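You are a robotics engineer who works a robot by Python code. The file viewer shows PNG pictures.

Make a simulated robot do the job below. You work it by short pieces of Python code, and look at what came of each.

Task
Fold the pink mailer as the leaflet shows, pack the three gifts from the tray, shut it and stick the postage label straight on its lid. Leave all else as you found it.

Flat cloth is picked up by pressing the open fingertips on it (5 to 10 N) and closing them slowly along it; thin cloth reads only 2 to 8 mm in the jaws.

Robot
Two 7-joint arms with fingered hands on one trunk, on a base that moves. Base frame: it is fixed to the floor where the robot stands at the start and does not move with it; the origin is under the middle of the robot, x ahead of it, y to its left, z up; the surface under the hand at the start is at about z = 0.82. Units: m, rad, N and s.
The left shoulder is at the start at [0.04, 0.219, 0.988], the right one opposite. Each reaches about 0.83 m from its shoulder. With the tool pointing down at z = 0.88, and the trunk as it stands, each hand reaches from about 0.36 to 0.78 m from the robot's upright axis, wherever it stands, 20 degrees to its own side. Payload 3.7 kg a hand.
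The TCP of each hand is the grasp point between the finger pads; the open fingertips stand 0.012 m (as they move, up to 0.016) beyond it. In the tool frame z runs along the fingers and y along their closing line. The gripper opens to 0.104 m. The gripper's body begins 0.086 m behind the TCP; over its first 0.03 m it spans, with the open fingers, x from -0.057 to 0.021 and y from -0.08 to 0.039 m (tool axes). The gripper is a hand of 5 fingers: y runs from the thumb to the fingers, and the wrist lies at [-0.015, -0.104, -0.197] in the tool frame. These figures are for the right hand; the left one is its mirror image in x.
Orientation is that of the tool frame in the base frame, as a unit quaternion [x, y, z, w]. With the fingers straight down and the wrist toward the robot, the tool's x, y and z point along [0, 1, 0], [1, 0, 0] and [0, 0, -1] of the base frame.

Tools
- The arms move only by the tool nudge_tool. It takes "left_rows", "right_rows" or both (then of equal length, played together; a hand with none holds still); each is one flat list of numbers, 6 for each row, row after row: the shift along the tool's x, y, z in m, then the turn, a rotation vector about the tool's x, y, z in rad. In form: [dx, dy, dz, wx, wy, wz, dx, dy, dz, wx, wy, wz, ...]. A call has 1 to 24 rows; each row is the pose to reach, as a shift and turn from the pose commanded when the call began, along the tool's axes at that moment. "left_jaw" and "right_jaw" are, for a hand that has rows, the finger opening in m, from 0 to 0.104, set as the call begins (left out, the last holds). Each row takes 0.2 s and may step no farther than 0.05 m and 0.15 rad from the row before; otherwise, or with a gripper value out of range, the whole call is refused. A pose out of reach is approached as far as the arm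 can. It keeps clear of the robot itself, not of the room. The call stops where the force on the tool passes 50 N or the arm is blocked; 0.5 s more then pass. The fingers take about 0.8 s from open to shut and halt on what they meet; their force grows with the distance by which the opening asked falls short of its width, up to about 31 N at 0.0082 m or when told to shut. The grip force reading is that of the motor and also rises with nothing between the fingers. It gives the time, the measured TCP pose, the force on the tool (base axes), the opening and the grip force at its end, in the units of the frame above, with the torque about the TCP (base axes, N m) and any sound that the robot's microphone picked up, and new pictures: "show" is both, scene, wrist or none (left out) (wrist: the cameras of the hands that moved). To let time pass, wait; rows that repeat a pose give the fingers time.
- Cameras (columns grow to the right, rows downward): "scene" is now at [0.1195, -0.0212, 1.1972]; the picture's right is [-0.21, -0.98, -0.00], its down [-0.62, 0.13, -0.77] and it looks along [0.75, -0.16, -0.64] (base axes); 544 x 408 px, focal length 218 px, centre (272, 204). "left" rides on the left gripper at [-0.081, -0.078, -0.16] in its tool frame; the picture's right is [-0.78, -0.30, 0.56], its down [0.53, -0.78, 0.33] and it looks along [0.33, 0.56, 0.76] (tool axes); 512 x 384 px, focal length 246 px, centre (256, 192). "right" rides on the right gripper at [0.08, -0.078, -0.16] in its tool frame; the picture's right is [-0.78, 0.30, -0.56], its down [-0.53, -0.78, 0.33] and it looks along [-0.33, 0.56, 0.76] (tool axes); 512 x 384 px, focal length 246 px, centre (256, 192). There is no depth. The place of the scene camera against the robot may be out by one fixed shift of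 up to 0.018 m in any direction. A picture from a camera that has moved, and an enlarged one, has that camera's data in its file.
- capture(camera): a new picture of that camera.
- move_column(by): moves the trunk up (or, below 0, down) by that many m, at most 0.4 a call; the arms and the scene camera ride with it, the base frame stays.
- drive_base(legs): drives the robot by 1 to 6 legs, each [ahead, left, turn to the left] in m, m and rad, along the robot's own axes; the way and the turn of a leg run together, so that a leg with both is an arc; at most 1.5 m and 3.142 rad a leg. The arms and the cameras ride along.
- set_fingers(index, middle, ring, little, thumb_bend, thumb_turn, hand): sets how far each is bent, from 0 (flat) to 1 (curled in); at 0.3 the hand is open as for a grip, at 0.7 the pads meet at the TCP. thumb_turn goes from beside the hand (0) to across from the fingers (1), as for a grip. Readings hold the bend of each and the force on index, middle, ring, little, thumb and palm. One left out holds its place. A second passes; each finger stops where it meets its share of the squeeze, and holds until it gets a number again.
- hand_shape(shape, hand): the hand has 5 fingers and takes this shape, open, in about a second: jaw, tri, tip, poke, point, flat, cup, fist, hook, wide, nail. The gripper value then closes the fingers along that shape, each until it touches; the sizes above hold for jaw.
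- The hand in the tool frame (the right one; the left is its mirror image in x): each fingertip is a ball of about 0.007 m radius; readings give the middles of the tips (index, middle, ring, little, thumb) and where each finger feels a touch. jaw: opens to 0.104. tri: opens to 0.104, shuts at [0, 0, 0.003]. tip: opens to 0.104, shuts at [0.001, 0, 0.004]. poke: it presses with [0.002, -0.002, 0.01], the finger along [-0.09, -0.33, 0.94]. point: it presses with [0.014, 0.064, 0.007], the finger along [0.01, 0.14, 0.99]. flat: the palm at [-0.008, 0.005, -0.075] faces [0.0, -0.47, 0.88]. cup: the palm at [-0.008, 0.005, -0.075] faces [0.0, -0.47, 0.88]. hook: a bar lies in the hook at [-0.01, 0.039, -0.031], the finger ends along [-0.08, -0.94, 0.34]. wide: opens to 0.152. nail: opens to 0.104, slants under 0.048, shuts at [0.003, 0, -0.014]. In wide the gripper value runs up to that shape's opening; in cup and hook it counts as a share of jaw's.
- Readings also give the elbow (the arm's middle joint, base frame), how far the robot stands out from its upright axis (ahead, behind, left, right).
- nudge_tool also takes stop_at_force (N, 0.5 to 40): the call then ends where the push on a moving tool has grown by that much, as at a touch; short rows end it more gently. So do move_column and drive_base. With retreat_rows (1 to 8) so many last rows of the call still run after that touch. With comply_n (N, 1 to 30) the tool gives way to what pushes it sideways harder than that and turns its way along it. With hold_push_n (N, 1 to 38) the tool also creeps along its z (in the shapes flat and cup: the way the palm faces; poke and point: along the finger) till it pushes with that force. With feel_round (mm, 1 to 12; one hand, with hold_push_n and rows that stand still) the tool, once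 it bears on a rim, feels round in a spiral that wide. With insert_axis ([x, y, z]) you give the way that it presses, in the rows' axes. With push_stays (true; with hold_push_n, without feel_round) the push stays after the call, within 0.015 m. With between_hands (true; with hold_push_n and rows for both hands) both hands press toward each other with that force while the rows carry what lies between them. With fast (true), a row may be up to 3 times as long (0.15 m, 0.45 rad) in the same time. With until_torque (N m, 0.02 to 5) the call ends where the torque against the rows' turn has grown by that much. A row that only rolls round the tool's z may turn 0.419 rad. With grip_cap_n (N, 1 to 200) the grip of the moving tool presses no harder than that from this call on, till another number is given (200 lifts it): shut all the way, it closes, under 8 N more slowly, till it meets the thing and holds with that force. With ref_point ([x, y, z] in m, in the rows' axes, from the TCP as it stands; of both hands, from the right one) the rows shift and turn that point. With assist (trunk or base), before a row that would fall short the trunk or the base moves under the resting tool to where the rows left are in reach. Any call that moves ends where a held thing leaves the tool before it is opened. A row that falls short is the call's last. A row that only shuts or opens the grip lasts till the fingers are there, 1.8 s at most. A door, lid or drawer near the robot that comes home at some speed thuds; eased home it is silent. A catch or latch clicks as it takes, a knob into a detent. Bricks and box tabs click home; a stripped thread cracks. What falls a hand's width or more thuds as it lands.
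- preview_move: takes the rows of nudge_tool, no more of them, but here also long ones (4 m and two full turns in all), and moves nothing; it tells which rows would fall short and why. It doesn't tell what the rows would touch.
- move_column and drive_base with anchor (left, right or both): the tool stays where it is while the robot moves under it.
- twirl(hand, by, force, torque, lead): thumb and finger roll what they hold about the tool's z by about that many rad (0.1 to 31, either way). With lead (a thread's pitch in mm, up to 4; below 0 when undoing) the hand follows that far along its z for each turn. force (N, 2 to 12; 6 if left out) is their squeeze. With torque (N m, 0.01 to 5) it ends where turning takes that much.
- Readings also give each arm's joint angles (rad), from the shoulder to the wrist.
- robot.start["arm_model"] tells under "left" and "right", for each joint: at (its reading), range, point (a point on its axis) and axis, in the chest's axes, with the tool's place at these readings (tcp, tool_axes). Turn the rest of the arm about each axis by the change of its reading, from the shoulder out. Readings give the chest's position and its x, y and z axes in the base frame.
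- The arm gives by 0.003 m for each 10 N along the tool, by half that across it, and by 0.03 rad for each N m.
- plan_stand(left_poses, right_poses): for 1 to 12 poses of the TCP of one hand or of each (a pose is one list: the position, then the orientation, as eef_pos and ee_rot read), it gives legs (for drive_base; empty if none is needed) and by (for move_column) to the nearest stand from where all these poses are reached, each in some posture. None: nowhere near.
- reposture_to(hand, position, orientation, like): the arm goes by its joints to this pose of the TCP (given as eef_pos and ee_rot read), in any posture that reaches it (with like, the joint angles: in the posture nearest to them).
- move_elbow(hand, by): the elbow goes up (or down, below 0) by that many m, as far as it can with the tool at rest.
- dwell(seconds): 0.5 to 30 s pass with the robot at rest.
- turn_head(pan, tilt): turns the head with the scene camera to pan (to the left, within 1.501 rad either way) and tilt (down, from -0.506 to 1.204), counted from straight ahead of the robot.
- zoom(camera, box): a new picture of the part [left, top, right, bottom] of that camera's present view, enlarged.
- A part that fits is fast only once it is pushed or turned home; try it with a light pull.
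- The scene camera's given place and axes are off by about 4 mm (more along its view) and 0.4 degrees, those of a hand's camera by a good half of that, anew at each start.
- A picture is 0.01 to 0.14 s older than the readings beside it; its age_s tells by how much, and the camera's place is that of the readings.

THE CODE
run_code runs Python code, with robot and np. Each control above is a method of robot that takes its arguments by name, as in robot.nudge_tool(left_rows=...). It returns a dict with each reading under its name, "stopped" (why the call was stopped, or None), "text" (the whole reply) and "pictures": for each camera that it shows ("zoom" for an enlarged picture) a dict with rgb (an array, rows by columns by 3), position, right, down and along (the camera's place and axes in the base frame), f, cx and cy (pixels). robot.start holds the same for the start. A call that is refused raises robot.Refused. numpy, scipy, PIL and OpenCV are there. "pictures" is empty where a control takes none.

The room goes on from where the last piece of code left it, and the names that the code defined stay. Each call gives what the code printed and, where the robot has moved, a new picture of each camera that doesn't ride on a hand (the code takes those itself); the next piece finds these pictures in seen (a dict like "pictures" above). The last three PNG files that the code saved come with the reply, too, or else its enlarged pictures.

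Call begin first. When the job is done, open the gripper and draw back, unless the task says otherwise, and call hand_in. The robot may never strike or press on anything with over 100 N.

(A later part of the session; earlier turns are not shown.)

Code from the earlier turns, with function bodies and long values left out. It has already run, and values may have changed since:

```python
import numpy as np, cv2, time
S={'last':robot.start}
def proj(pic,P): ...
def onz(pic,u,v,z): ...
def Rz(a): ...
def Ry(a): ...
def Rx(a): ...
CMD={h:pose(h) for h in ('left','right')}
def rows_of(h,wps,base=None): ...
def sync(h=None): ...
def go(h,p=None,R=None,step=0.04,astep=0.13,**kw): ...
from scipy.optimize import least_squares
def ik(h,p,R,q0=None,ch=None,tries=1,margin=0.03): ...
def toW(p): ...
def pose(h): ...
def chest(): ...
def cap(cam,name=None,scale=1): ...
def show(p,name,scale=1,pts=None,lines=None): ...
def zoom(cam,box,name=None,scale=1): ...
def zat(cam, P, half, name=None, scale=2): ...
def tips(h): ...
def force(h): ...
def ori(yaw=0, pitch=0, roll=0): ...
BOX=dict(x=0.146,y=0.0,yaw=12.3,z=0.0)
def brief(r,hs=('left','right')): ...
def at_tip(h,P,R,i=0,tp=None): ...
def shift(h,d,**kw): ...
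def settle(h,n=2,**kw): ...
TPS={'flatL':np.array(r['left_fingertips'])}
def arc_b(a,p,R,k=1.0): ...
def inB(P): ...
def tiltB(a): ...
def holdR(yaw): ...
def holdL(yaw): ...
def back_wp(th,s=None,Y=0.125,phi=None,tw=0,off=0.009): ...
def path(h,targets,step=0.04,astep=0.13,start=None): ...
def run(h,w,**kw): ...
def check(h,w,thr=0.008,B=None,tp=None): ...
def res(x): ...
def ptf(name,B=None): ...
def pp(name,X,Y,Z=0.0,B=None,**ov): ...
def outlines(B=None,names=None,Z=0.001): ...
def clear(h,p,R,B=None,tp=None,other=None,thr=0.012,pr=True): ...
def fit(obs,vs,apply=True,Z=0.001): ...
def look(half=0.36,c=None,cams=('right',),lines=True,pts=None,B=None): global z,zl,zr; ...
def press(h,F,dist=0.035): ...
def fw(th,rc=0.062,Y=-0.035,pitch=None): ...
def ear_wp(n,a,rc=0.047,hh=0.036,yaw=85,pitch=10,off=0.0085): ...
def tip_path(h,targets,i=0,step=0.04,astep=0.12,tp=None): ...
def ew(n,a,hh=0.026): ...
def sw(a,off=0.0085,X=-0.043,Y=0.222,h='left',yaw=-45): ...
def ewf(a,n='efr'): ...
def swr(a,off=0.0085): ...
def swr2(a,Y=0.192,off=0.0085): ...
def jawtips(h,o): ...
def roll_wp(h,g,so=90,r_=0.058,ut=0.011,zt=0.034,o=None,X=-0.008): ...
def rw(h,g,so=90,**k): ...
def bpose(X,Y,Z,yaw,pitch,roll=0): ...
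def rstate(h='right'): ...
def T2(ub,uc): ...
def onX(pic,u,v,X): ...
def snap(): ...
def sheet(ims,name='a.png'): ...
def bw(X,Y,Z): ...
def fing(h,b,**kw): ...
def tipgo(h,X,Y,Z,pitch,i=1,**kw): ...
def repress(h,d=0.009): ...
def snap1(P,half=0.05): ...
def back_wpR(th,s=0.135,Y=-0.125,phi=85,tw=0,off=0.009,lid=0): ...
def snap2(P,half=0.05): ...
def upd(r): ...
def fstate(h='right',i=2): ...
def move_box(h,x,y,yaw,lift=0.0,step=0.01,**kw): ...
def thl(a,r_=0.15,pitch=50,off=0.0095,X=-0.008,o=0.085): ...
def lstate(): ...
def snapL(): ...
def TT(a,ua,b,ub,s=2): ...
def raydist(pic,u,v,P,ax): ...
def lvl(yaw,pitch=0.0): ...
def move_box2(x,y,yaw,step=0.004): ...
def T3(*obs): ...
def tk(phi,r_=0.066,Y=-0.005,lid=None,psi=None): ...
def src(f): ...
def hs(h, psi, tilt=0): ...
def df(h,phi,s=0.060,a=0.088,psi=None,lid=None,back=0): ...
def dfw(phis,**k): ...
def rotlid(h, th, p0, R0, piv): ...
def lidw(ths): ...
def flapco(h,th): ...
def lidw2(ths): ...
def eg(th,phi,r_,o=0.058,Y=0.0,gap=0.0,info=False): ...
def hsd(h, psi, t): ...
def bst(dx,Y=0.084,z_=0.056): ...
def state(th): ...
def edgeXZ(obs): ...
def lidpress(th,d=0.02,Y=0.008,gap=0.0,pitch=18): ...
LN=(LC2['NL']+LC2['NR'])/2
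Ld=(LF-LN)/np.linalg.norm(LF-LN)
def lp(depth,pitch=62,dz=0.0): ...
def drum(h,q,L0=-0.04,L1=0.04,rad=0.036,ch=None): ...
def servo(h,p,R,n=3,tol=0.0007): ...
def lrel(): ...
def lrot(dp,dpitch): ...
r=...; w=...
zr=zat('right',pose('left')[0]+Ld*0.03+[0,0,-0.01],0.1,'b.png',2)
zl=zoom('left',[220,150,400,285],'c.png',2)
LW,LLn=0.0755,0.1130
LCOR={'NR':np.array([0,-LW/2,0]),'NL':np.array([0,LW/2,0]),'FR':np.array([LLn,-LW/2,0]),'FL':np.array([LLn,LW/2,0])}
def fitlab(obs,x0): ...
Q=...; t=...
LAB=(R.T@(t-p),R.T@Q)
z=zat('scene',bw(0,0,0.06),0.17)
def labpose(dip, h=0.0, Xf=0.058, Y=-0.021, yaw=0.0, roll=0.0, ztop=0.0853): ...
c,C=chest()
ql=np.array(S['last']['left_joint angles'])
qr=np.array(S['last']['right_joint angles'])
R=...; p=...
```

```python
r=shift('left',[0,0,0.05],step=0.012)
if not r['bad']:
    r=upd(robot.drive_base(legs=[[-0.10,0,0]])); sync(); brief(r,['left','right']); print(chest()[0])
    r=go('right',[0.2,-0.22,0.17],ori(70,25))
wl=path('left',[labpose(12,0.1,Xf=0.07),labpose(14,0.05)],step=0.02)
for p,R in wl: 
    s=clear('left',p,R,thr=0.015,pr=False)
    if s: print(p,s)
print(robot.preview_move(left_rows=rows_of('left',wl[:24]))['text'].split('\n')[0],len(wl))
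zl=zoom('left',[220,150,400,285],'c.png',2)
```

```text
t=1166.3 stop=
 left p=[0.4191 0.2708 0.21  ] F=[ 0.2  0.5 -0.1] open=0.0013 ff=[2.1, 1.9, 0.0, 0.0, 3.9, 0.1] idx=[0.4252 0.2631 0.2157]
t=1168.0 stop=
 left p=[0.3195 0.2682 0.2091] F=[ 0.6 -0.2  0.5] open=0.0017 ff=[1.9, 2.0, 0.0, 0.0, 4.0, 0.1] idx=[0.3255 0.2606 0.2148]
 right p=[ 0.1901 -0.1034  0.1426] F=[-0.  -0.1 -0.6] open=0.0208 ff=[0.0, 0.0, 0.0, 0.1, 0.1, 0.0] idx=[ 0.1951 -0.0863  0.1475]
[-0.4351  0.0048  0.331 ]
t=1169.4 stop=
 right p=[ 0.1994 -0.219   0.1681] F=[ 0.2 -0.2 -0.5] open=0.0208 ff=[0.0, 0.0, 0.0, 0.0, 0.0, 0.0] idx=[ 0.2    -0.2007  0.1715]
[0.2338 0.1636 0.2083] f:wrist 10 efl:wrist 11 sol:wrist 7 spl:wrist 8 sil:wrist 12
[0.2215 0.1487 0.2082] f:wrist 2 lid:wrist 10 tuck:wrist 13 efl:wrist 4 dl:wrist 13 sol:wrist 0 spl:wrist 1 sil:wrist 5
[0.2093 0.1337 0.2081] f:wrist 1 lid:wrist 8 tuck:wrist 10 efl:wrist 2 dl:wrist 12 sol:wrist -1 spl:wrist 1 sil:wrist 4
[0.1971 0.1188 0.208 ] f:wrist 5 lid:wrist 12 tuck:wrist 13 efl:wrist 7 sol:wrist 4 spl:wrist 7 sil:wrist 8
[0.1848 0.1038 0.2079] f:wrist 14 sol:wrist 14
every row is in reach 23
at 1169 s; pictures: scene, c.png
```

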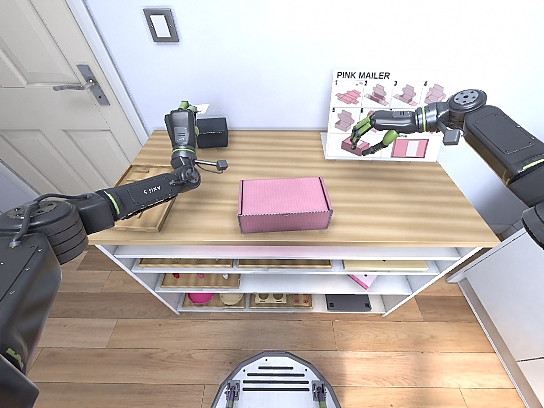

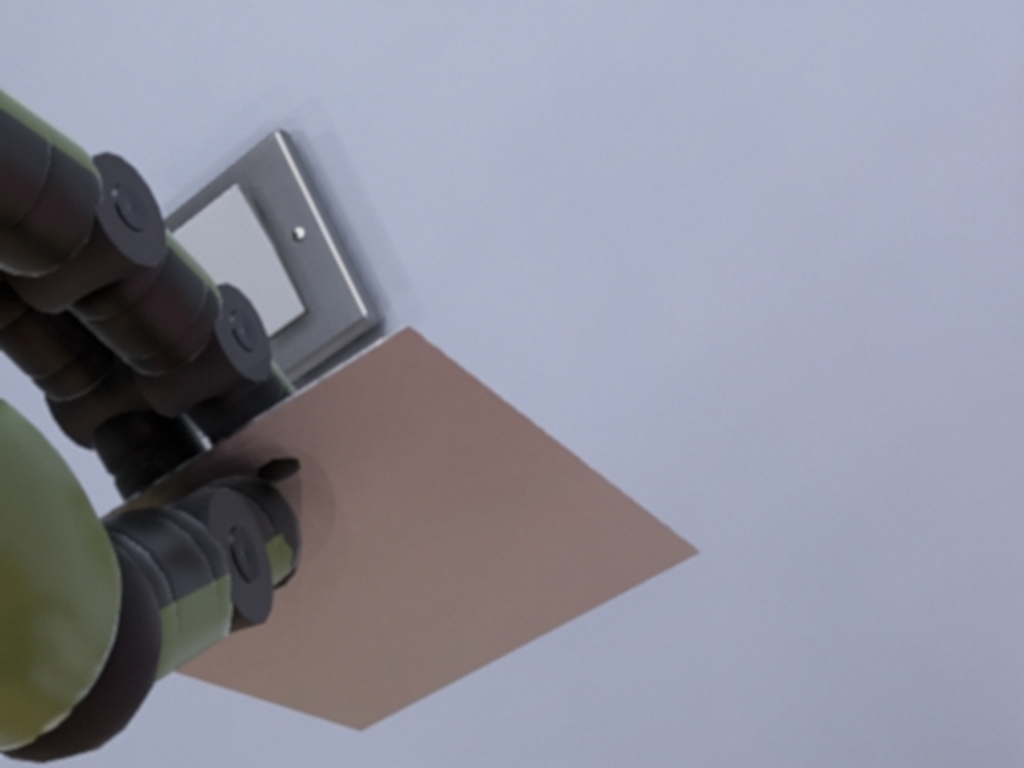

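```python
p,R=CMD['left']
wl=path('left',[([0.16,0.2,0.22],R),labpose(12,0.1,Xf=0.065,Y=0.06),labpose(13,0.08),labpose(14,0.04)],step=0.02)
q=np.array(S['last']['left_joint angles']); ok=True
for p,R in wl: 
    s=clear('left',p,R,thr=0.02,pr=False); e,q,el=ik('left',p,R,q0=q)
    if s or e>0.001: print(p,s,e); ok=False
print(q.round(2),el.round(2),robot.preview_move(left_rows=rows_of('left',wl[1::2]))['text'].split('\n')[0],len(wl))
if ok:
    r=run('left',wl+[wl[-1]]); print(r['left_joint angles'],toW(r['left_elbow']))
    z=zat('scene',bw(0,0,0.08),0.17); show(z,'a.png',2)
    zr=cap('right'); show(zr,'b.png',2); zl=zoom('left',[220,150,400,285],'c.png',2)
```

```text
[ 0.93  0.16 -1.74  1.68 -1.13 -1.76  1.66] [-0.15  0.26  0.14] every row is in reach 25
t=1175.8 stop=
 left p=[ 0.0624 -0.0301  0.151 ] F=[-0.5  0.4 -0.4] open=0.0017 ff=[1.9, 2.0, 0.1, 0.0, 4.0, 0.1] idx=[ 0.0684 -0.0379  0.1565]
[0.836, 0.175, -1.635, 1.698, -1.218, -1.674, 1.618] [-0.1637  0.2622  0.1157]
at 1176 s; pictures: scene, a.png, b.png, c.png
```

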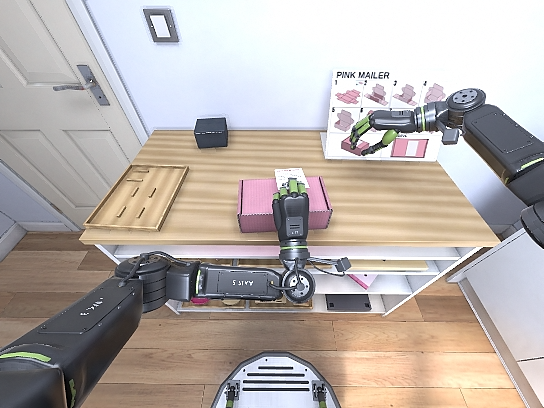

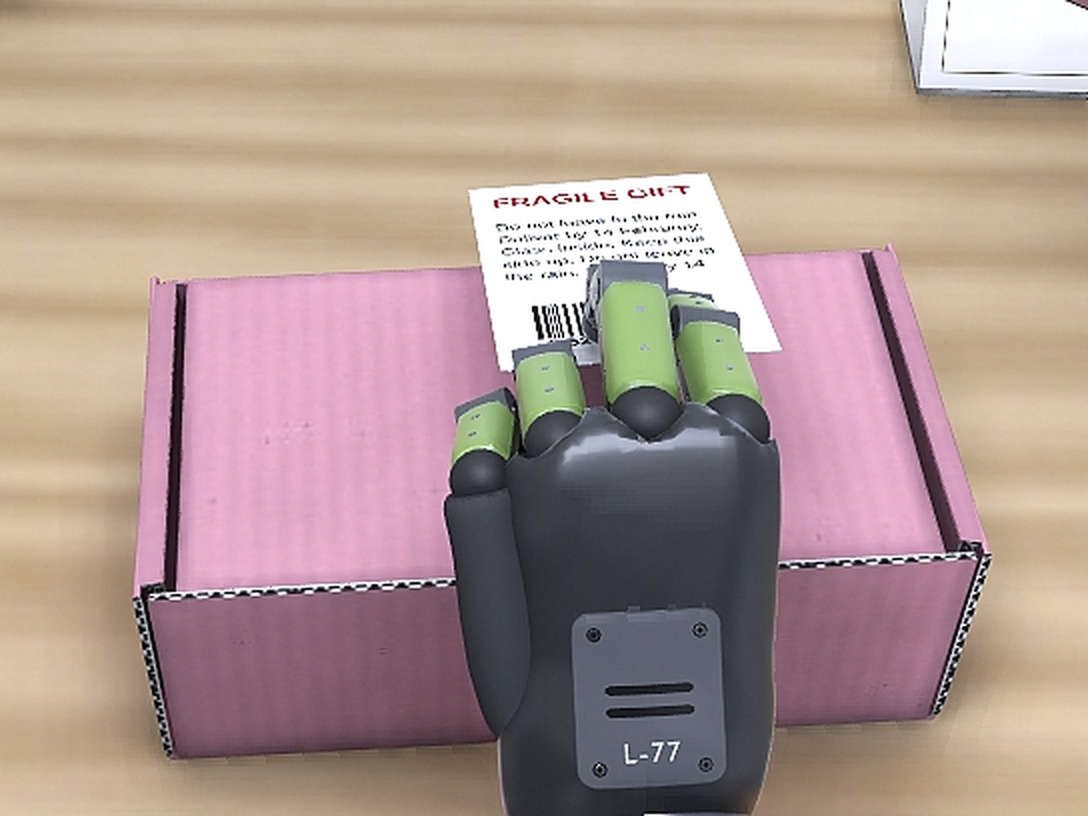

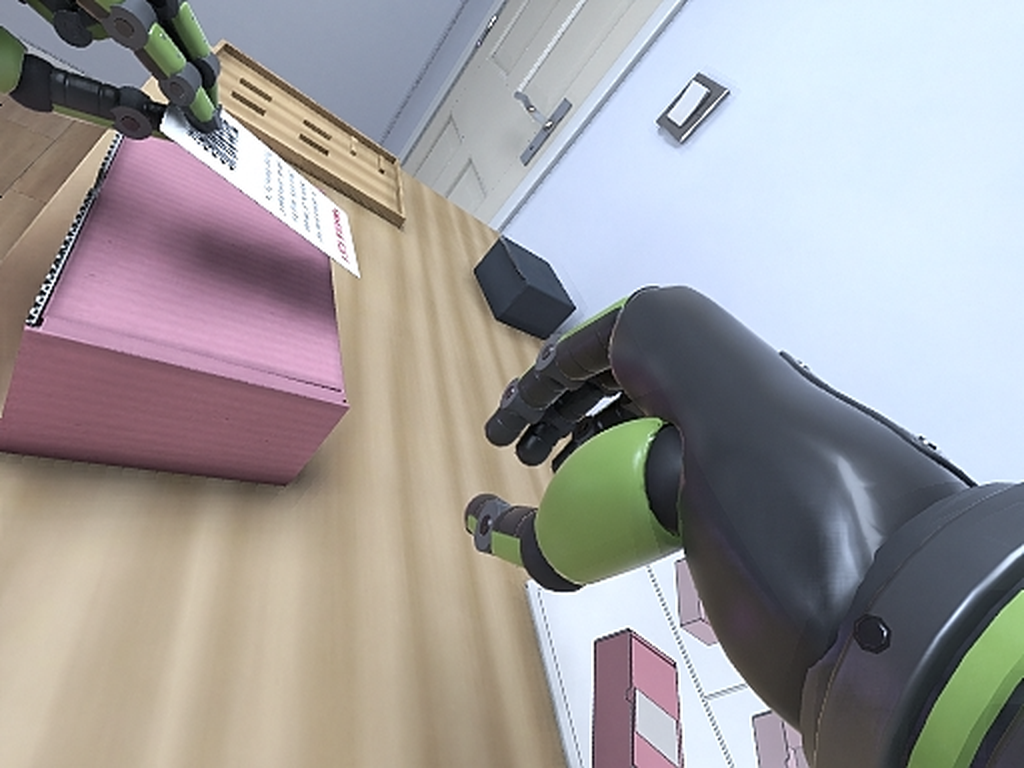

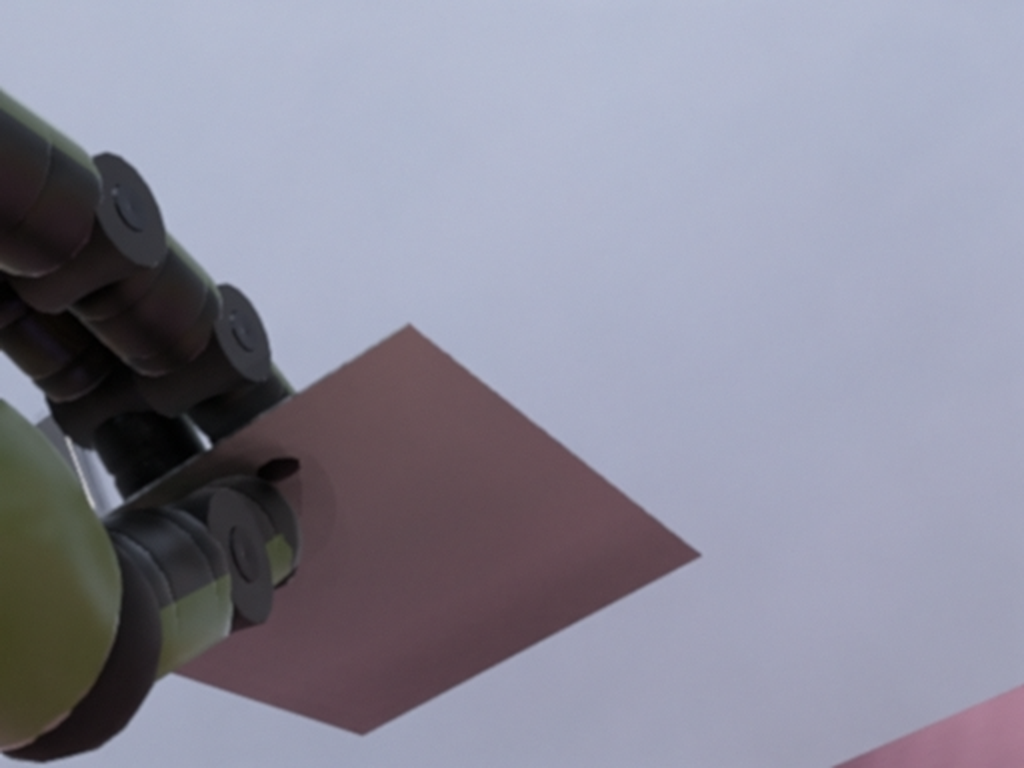

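```python
p,R=pose('left'); t0=p+R@LAB[0]
t,Q=fitlab([(zl,'NR',409,323),(zl,'FR',702,555),(zl,'FL',363,736),(zr,'NR',160,131),(zr,'FR',360,277),(zr,'FL',347,211),(z,'FL',469,190),(z,'FR',708,173),(z,'NR',780,350),(z,'NL',501,371)],np.r_[t0,4,14,0])
LAB=(R.T@(t-p),R.T@Q); print(LAB[0].round(4))
fitlab([(z,'FL',469,190),(z,'FR',708,173),(z,'NR',780,350),(z,'NL',501,371)],np.r_[t0,4,14,0])
fitlab([(zl,'NR',409,323),(zl,'FR',702,555),(zl,'FL',363,736)],np.r_[t0,4,14,0])
fit([(z,2,'f',-0.151,0.122,150,597),(z,2,'f',-0.151,-0.122,975,557),(zr,2,'f',-0.151,-0.122,33,322),(zr,2,'f',-0.151,0.122,117,133)],['x','y','yaw'],Z=0,apply=False)
for nm,pts_ in [('front edge',[(150,597),(975,557)]),('back edge',[(186,282),(862,252)]),('left gap',[(176,588),(186,282)]),('right gap',[(945,553),(862,252)])]:
    A,B_=[onz(z,u/2,v/2,0.084) for u,v in pts_]; d=B_-A; print(nm,inB(A).round(4),inB(B_).round(4),'angle',np.degrees(np.arctan2(d[1],d[0])).round(2))
r=upd(robot.hand_shape(shape='poke',hand='right')); sync('right'); print(np.array(r['right_fingertips']).round(4)); brief(r,['left'])
```

```text
near mid [ 0.054  -0.0282  0.1535] yaw,dip,roll [ 4.94 14.63 -1.33] res mm [0.79 0.88 0.88 1.21 1.22 2.77 1.39 1.65 0.97 0.96]
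[ 0.0024  0.001  -0.0086]
near mid [ 0.0535 -0.0282  0.1526] yaw,dip,roll [ 4.4  14.75 -1.75] res mm [0.19 0.19 0.16 0.15]
near mid [ 0.0538 -0.0282  0.1542] yaw,dip,roll [ 4.76 15.43 -1.35] res mm [0. 0. 0.]
{'x': 0.104, 'y': -0.0111, 'yaw': 4.98} res mm [ 5.6  7.7  9.7 34.9]
front edge [[-0.0707  0.1193  0.0825]] [[-0.0693 -0.1193  0.0825]] angle -85.88
back edge [[0.0616 0.1133 0.0825]] [[ 0.0635 -0.1123  0.0825]] angle -85.71
left gap [[-0.0678  0.112   0.0825]] [[0.0616 0.1133 0.0825]] angle 4.38
right gap [[-0.0674 -0.1109  0.0825]] [[ 0.0635 -0.1123  0.0825]] angle 3.18
[[ 0.0018  0.0045  0.0041]
 [-0.0091 -0.0039 -0.0458]
 [-0.025  -0.007  -0.0492]
 [-0.0381 -0.0078 -0.0574]
 [ 0.0099  0.0005 -0.0379]]
t=1177.4 stop=
 left p=[ 0.0624 -0.03    0.1511] F=[ 0.1 -0.1 -1.1] open=0.0017 ff=[1.9, 2.0, 0.0, 0.1, 4.1, 0.0] idx=[ 0.0684 -0.0378  0.1566]
at 1177 s; pictures: scene
```

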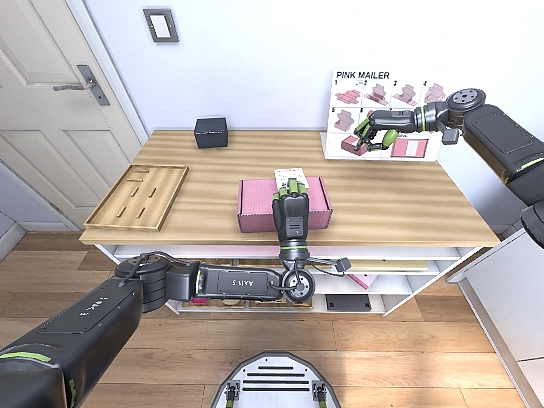

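```python
BOX.update(yaw=4.1,x=BOX['x']-0.002)
TPS['pkR']=np.array(S['last']['right_fingertips'])
Rp=ori(BOX['yaw']+80,20)
def rp(X,Y,h,R=None): 
    P=bw(X,Y,0); P[2]=0.0853+0.007+h; return at_tip('right',P,Rp if R is None else R,0,TPS['pkR'])
w=path('left',[labpose(14.5,0.008,Xf=0.057)],step=0.006)
print(clear('left',*labpose(14.5,0.0,Xf=0.057),pr=False))
r=run('left',w+[w[-1]])
if not r['bad']:
    servo('left',*labpose(14.5,0.008,Xf=0.057))
    w=path('right',[rp(0.06,-0.08,0.07),rp(0.049,-0.021,0.04)],step=0.02); check('right',w,thr=0.01)
    r=run('right',w+[w[-1]]); print(r['right_joint angles'])
z=zat('scene',bw(0,0,0.08),0.17); show(z,'a.png',2)
zr=zoom('right',[30,40,330,300],'b.png',2); zl=zoom('left',[220,150,460,330],'c.png',2)
```

```text
f:thumb2 2 lid:thumb2 4 tuck:thumb2 4
t=1179.0 stop=
 left p=[ 0.0606 -0.031   0.1211] F=[0.2 0.2 0. ] open=0.0017 ff=[1.9, 2.0, 0.1, 0.1, 4.1, 0.1] idx=[ 0.0665 -0.0391  0.1264]
servo err mm [-0.1  0.5 -0.3] deg [-0.3  -0.19  0.23]
every row is in reach
t=1183.6 stop=
 right p=[ 0.1542 -0.0275  0.1375] F=[-0.1 -0.7 -0.8] open=0.0000 ff=[0.0, 0.0, 0.0, 0.0, 0.1, 0.1] idx=[ 0.152  -0.0252  0.1349]
[1.335, 0.466, -1.258, 1.073, 2.128, -1.058, -1.091]
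at 1184 s; pictures: scene, a.png, b.png, c.png
```

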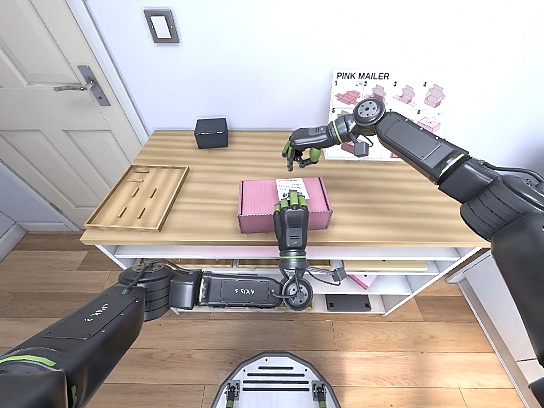

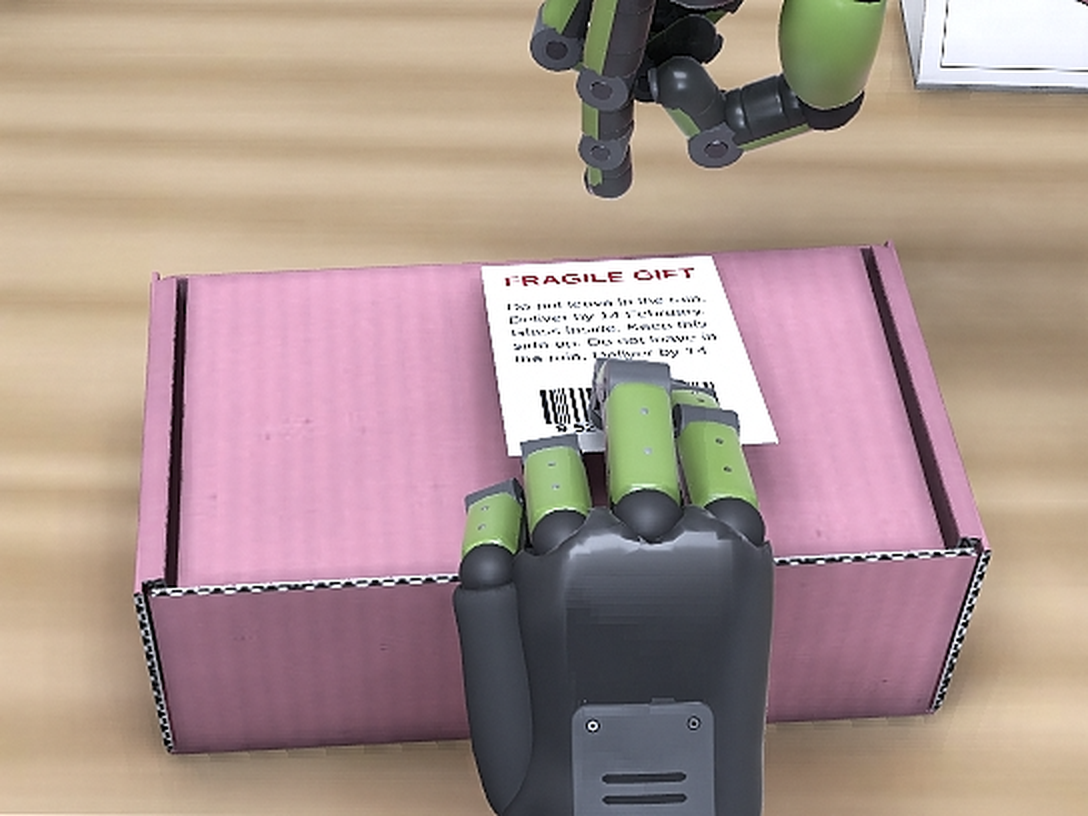

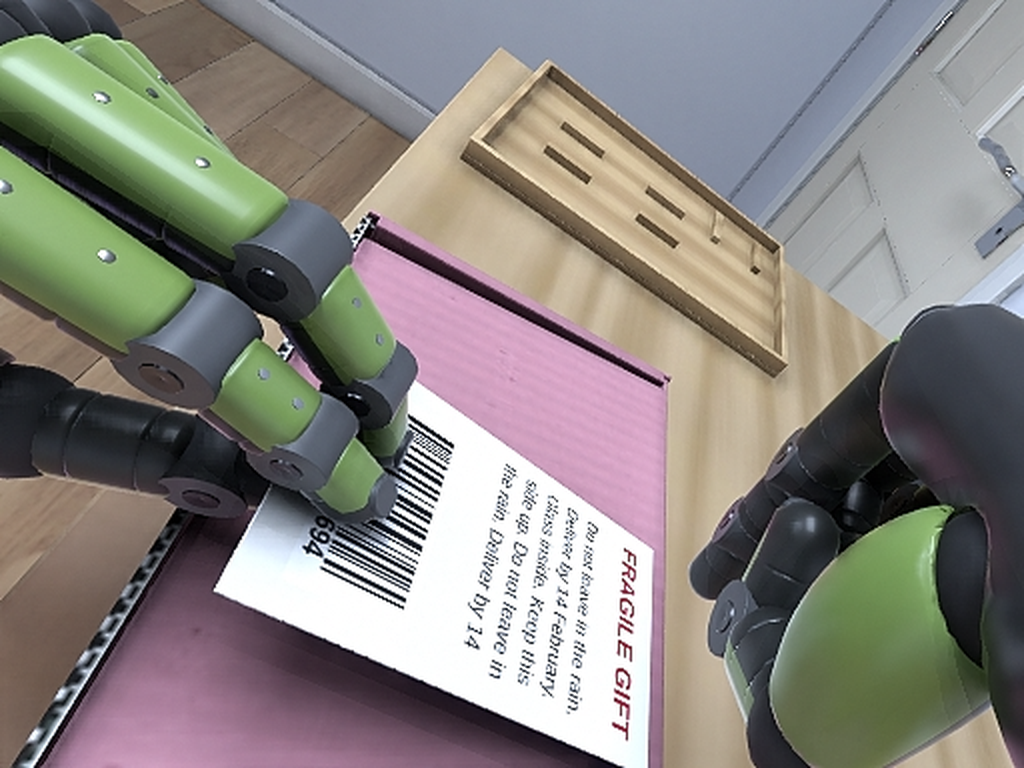

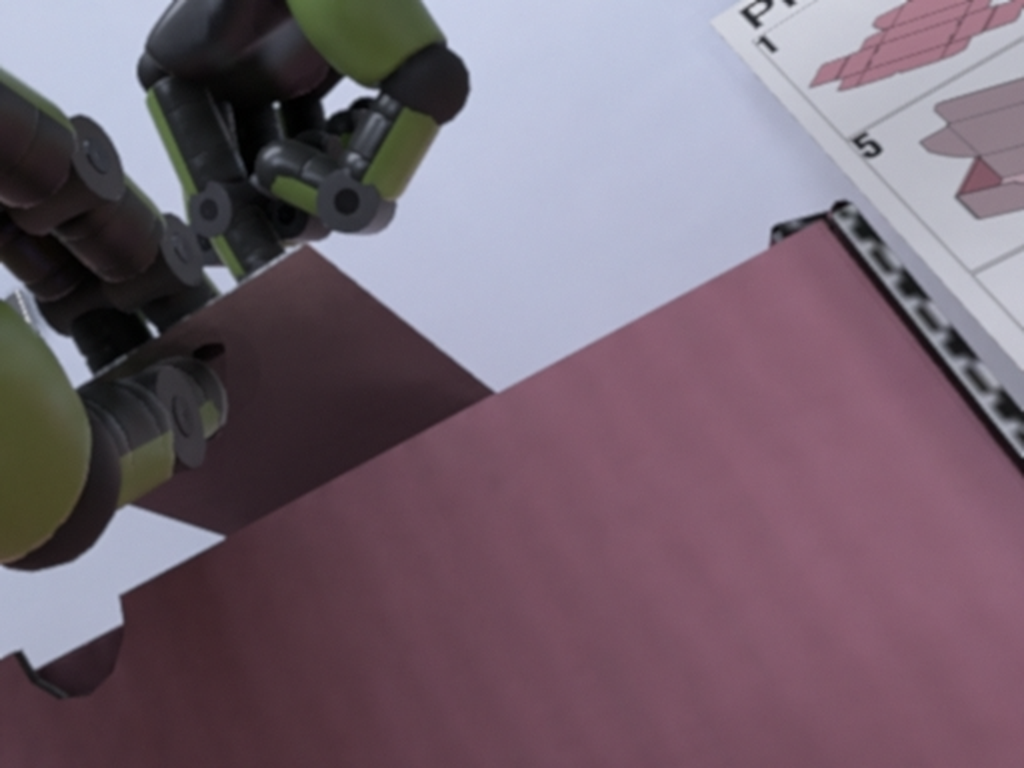

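```python
for k in range(4):
    r=shift('left',[0,0,-0.002],verbose=False); r=settle('left',1,verbose=False)
    p,R=pose('left'); F=p+R@LAB[0]+R@LAB[1]@np.array([LLn,0,0])
    print('far edge',inB(F).round(4),F[2].round(4),force('left').round(1),r['left_finger forces'])
    if r['bad'] or force('left')[2]>2: break
z=zat('scene',bw(0,-0.02,0.09),0.1); show(z,'a.png',2)
zr=zoom('right',[30,110,290,340],'b.png',2); zl=zoom('left',[220,150,400,285],'c.png',2)
```

```text
far edge [[ 0.0577 -0.0214  0.0894]] 0.0909 [ 0.7 -0.4  0.1] [1.9, 1.9, 0.0, 0.0, 4.0, 0.0]
far edge [[ 0.0571 -0.0196  0.0874]] 0.0889 [-0.6 -0.2  0.1] [2.0, 2.0, 0.0, 0.0, 4.0, 0.0]
far edge [[ 0.0564 -0.021   0.0858]] 0.0873 [ 0.2 -0.5  0.5] [1.9, 2.0, 0.0, 0.0, 3.9, 0.0]
far edge [[ 0.0571 -0.021   0.0838]] 0.0853 [ 0.8 -1.2 -0.1] [1.9, 2.2, 0.0, 0.0, 4.0, 0.1]
at 1187 s; pictures: scene, a.png, b.png, c.png
```

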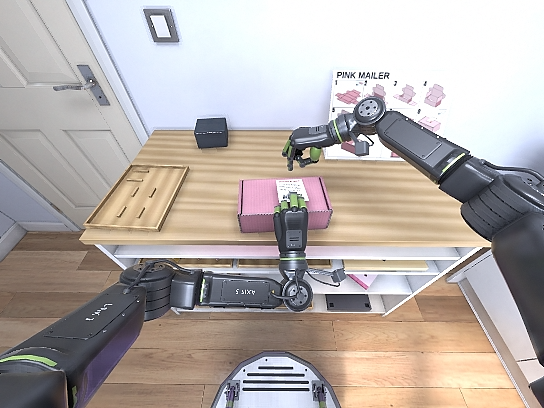

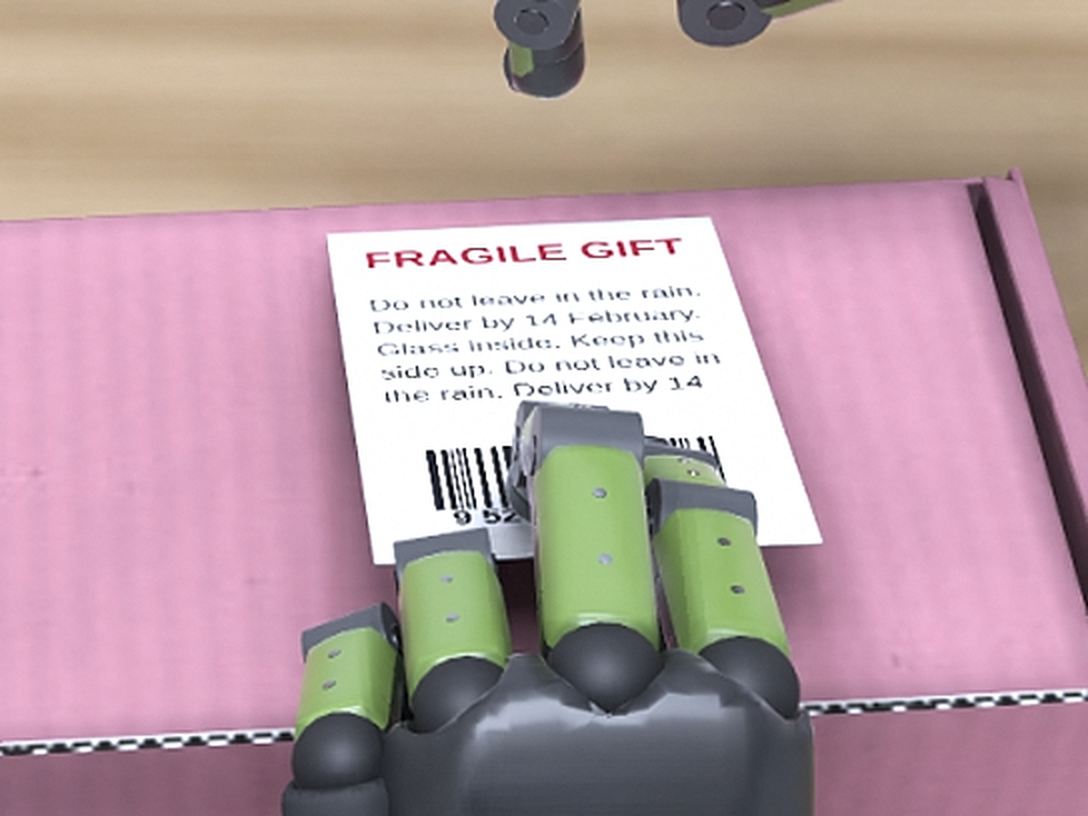

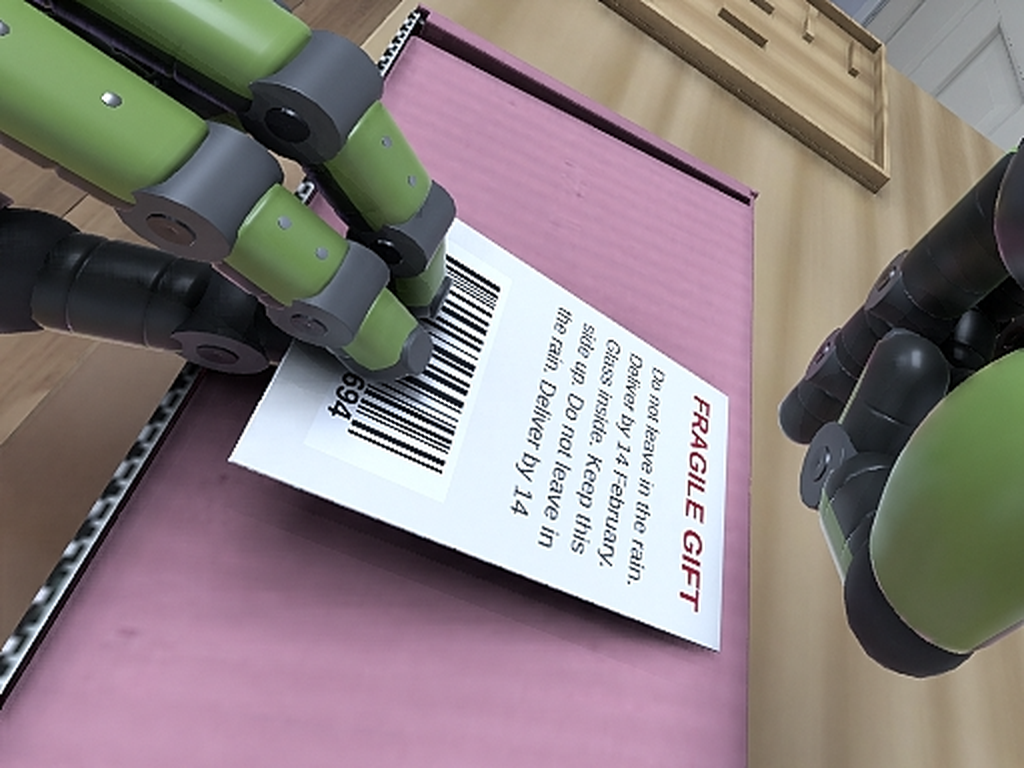

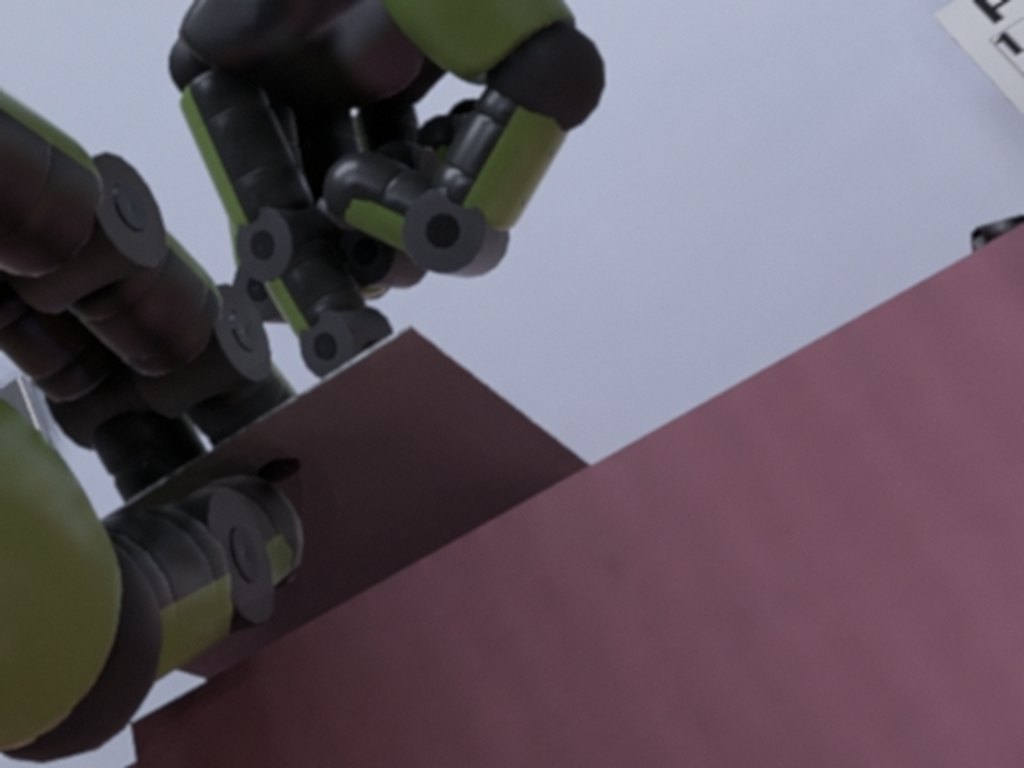

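```python
def rel(pic,uv,zz): return inB(onz(pic,uv[0]/2,uv[1]/2,zz))[0]
def ang(A,B_): d=B_-A; return np.degrees(np.arctan2(d[0],-d[1]))
for nm,pic,a,b,zz in [('label far (R)',zr,(727,397),(720,651),0.0857),('lid back (R)',zr,(752,210),(747,760),0.0845),('lid front (R)',zr,(413,38),(3,708),0.0825),
                      ('label far (S)',z,(327,234),(710,217),0.0857),('lid back (S)',z,(0,221),(965,180),0.0845),('front wall (S)',z,(0,747),(1086,696),0.084)]:
    A,B_=rel(pic,a,zz),rel(pic,b,zz); print(nm,A.round(4),B_.round(4),'%.2f'%ang(A,B_))
p,R=pose('left'); t0=p+R@LAB[0]
t,Q=fitlab([(zl,'NR',411,327),(zr,'NR',227,461),(zr,'FR',720,651),(zr,'FL',727,397),(z,'FL',327,234),(z,'FR',710,217),(z,'NR',822,544),(z,'NL',374,563)],np.r_[t0,4,14,0])
print([ (n,inB(t+Q@c)[0].round(4)) for n,c in LCOR.items()])
```

```text
label far (R) [0.057  0.018  0.0842] [ 0.0582 -0.0577  0.0842] 0.88
lid back (R) [0.0656 0.1139 0.083 ] [ 0.0674 -0.0798  0.083 ] 0.54
lid front (R) [-0.0642  0.1098  0.081 ] [-0.0639 -0.0884  0.081 ] 0.07
label far (S) [0.0557 0.0159 0.0842] [ 0.056  -0.0597  0.0842] 0.22
lid back (S) [0.0647 0.0799 0.083 ] [ 0.065  -0.1124  0.083 ] 0.09
front wall (S) [-0.0675  0.0809  0.0825] [-0.0677 -0.1068  0.0825] -0.06
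near mid [ 0.0497 -0.0312  0.1126] yaw,dip,roll [ 4.18 13.17 -0.65] res mm [0.8  0.94 1.09 0.76 0.8  1.35 1.21 0.16]
[('NR', array([-0.0539, -0.0592,  0.1115])), ('NL', array([-0.0542,  0.0163,  0.1107])), ('FR', array([ 0.0561, -0.059 ,  0.0858])), ('FL', array([0.0558, 0.0165, 0.0849]))]
at 1187 s; pictures: none, as the robot has not moved
```

```python
w=path('right',[rp(0.0505,-0.021,0.009)],step=0.008); r=run('right',w+[w[-1]],verbose=False); servo('right',*rp(0.0505,-0.021,0.007),n=2)
for k in range(12):
    r=shift('right',[0,0,-0.001],verbose=False); r=settle('right',1,verbose=False)
    print(inB(tips('right')[0]).round(4),tips('right')[0][2].round(4),r['right_finger forces'][0],r['left_finger forces'])
    if r['bad'] or r['right_finger forces'][0]>0.7: break
z=zat('scene',bw(0,-0.02,0.09),0.1); show(z,'a.png',2)
zr=zoom('right',[30,110,330,340],'b.png',2)
```

```text
servo err mm [-0.   1.2  1.3] deg [ 0.28 -0.01  0.15]
[[ 0.0496 -0.0233  0.0984]] 0.0999 0.0 [1.8, 2.1, 0.0, 0.0, 4.0, 0.1]
[[ 0.0502 -0.0225  0.0965]] 0.098 0.0 [1.9, 2.2, 0.0, 0.0, 4.0, 0.0]
[[ 0.0486 -0.0239  0.0958]] 0.0973 0.1 [2.0, 2.1, 0.0, 0.0, 4.1, 0.0]
[[ 0.0494 -0.0244  0.095 ]] 0.0965 0.0 [1.8, 2.1, 0.0, 0.0, 4.0, 0.0]
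[[ 0.0505 -0.0226  0.0931]] 0.0946 2.7 [1.8, 2.1, 0.1, 0.0, 4.1, 0.0]
at 1195 s; pictures: scene, a.png, b.png
```

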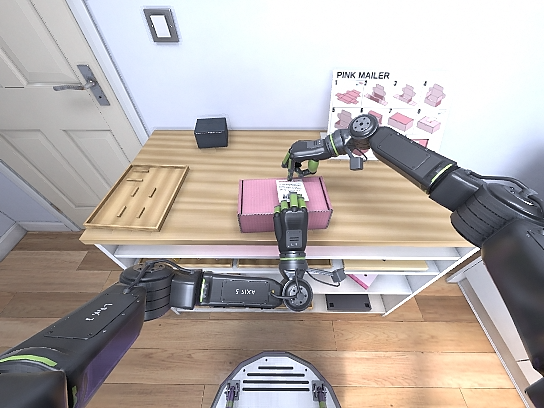

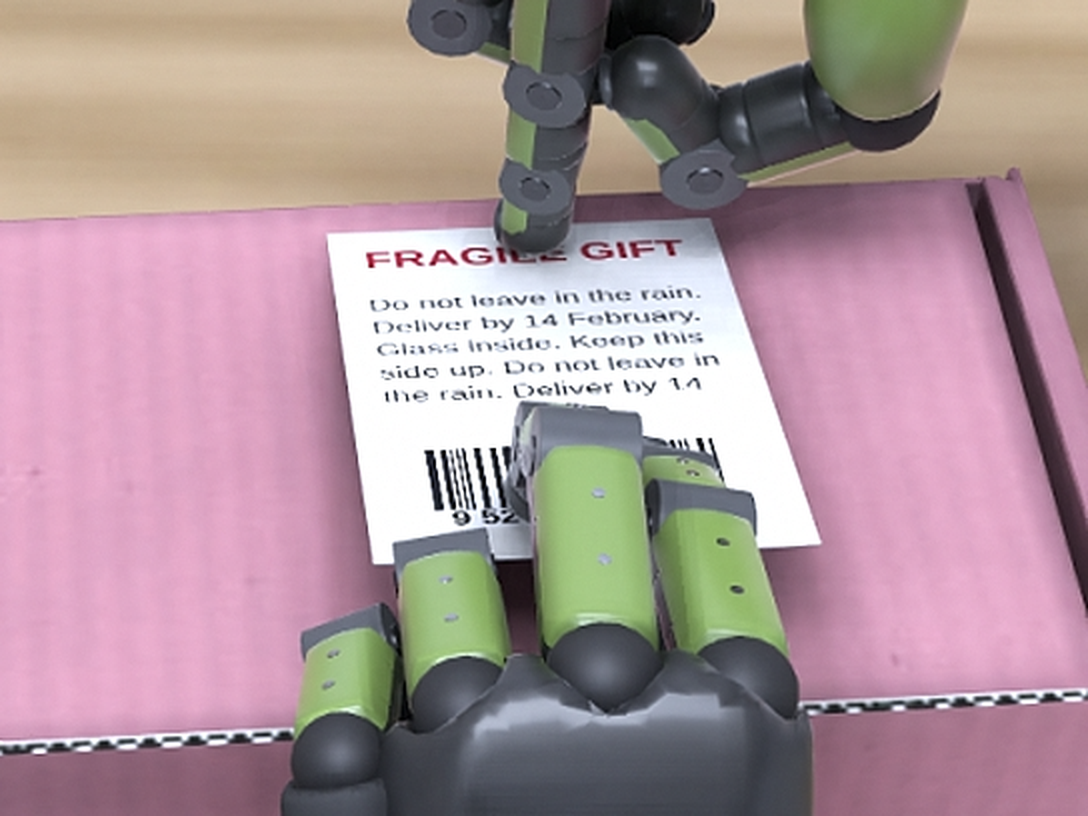

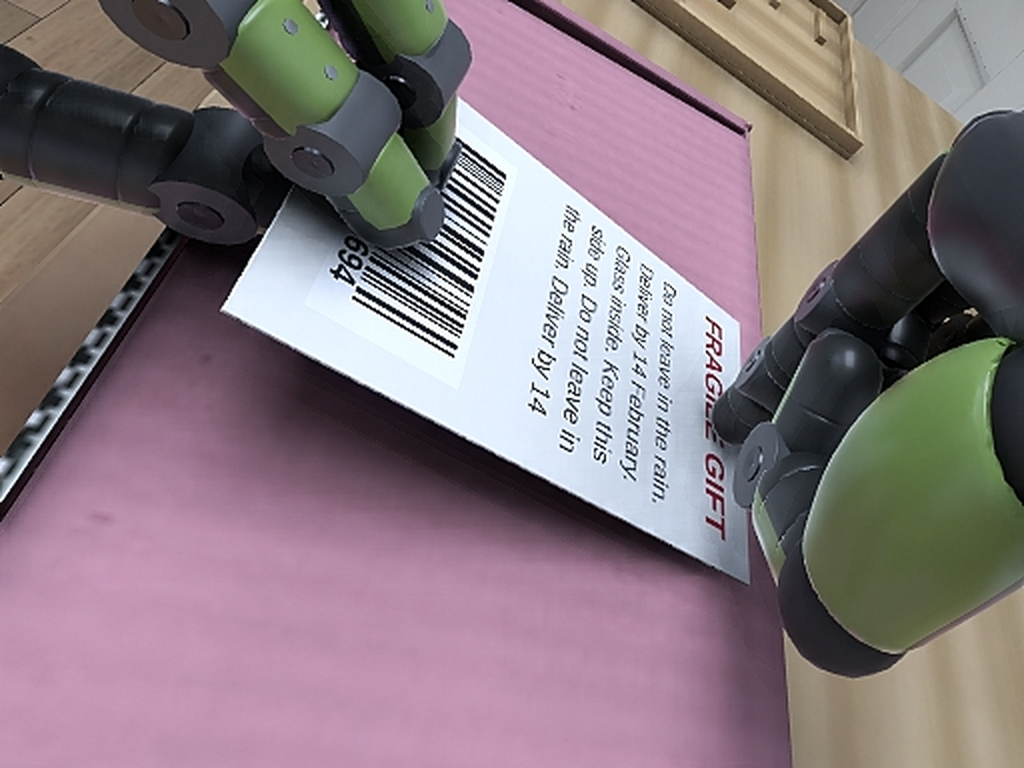

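```python
r=settle('right',3,hold_push_n=3,push_stays=True); print(tips('right')[0].round(4))
r=upd(robot.set_fingers(hand='left',index=0.4,middle=0.4)); sync('left'); brief(r,['left','right'])
print(np.array(r['left_fingertips'])[[0,1,4]].round(4).tolist(), inB(tips('left')[4]).round(4))
z=zat('scene',bw(0,-0.02,0.09),0.1); show(z,'a.png',2)
zr=zoom('right',[30,110,330,340],'b.png',2); zl=zoom('left',[220,150,400,285],'c.png',2)
```

```text
t=1195.6 stop=
 right p=[ 0.1559 -0.0273  0.0968] F=[-0.3 -1.   2.1] open=0.0000 ff=[2.7, 0.0, 0.0, 0.0, 0.0, 0.0] idx=[ 0.1541 -0.0249  0.0946]
[ 0.1541 -0.0249  0.0946]
t=1196.9 stop=
 left p=[ 0.0597 -0.0328  0.1106] F=[ 0.4 -0.2 -0.6] open=0.0053 ff=[0.1, 0.0, 0.0, 0.0, 0.3, 0.0] idx=[ 0.0665 -0.0393  0.1227]
 right p=[ 0.1559 -0.0272  0.0969] F=[-0.  -0.2  4.1] open=0.0000 ff=[2.9, 0.0, 0.0, 0.0, 0.1, 0.0] idx=[ 0.1541 -0.0248  0.0947]
[[-0.0068, 0.0131, 0.0044], [0.0067, 0.0126, 0.0025], [0.0001, -0.0061, 0.0014]] [[-0.0439 -0.0235  0.1029]]
at 1197 s; pictures: scene, a.png, b.png, c.png
```

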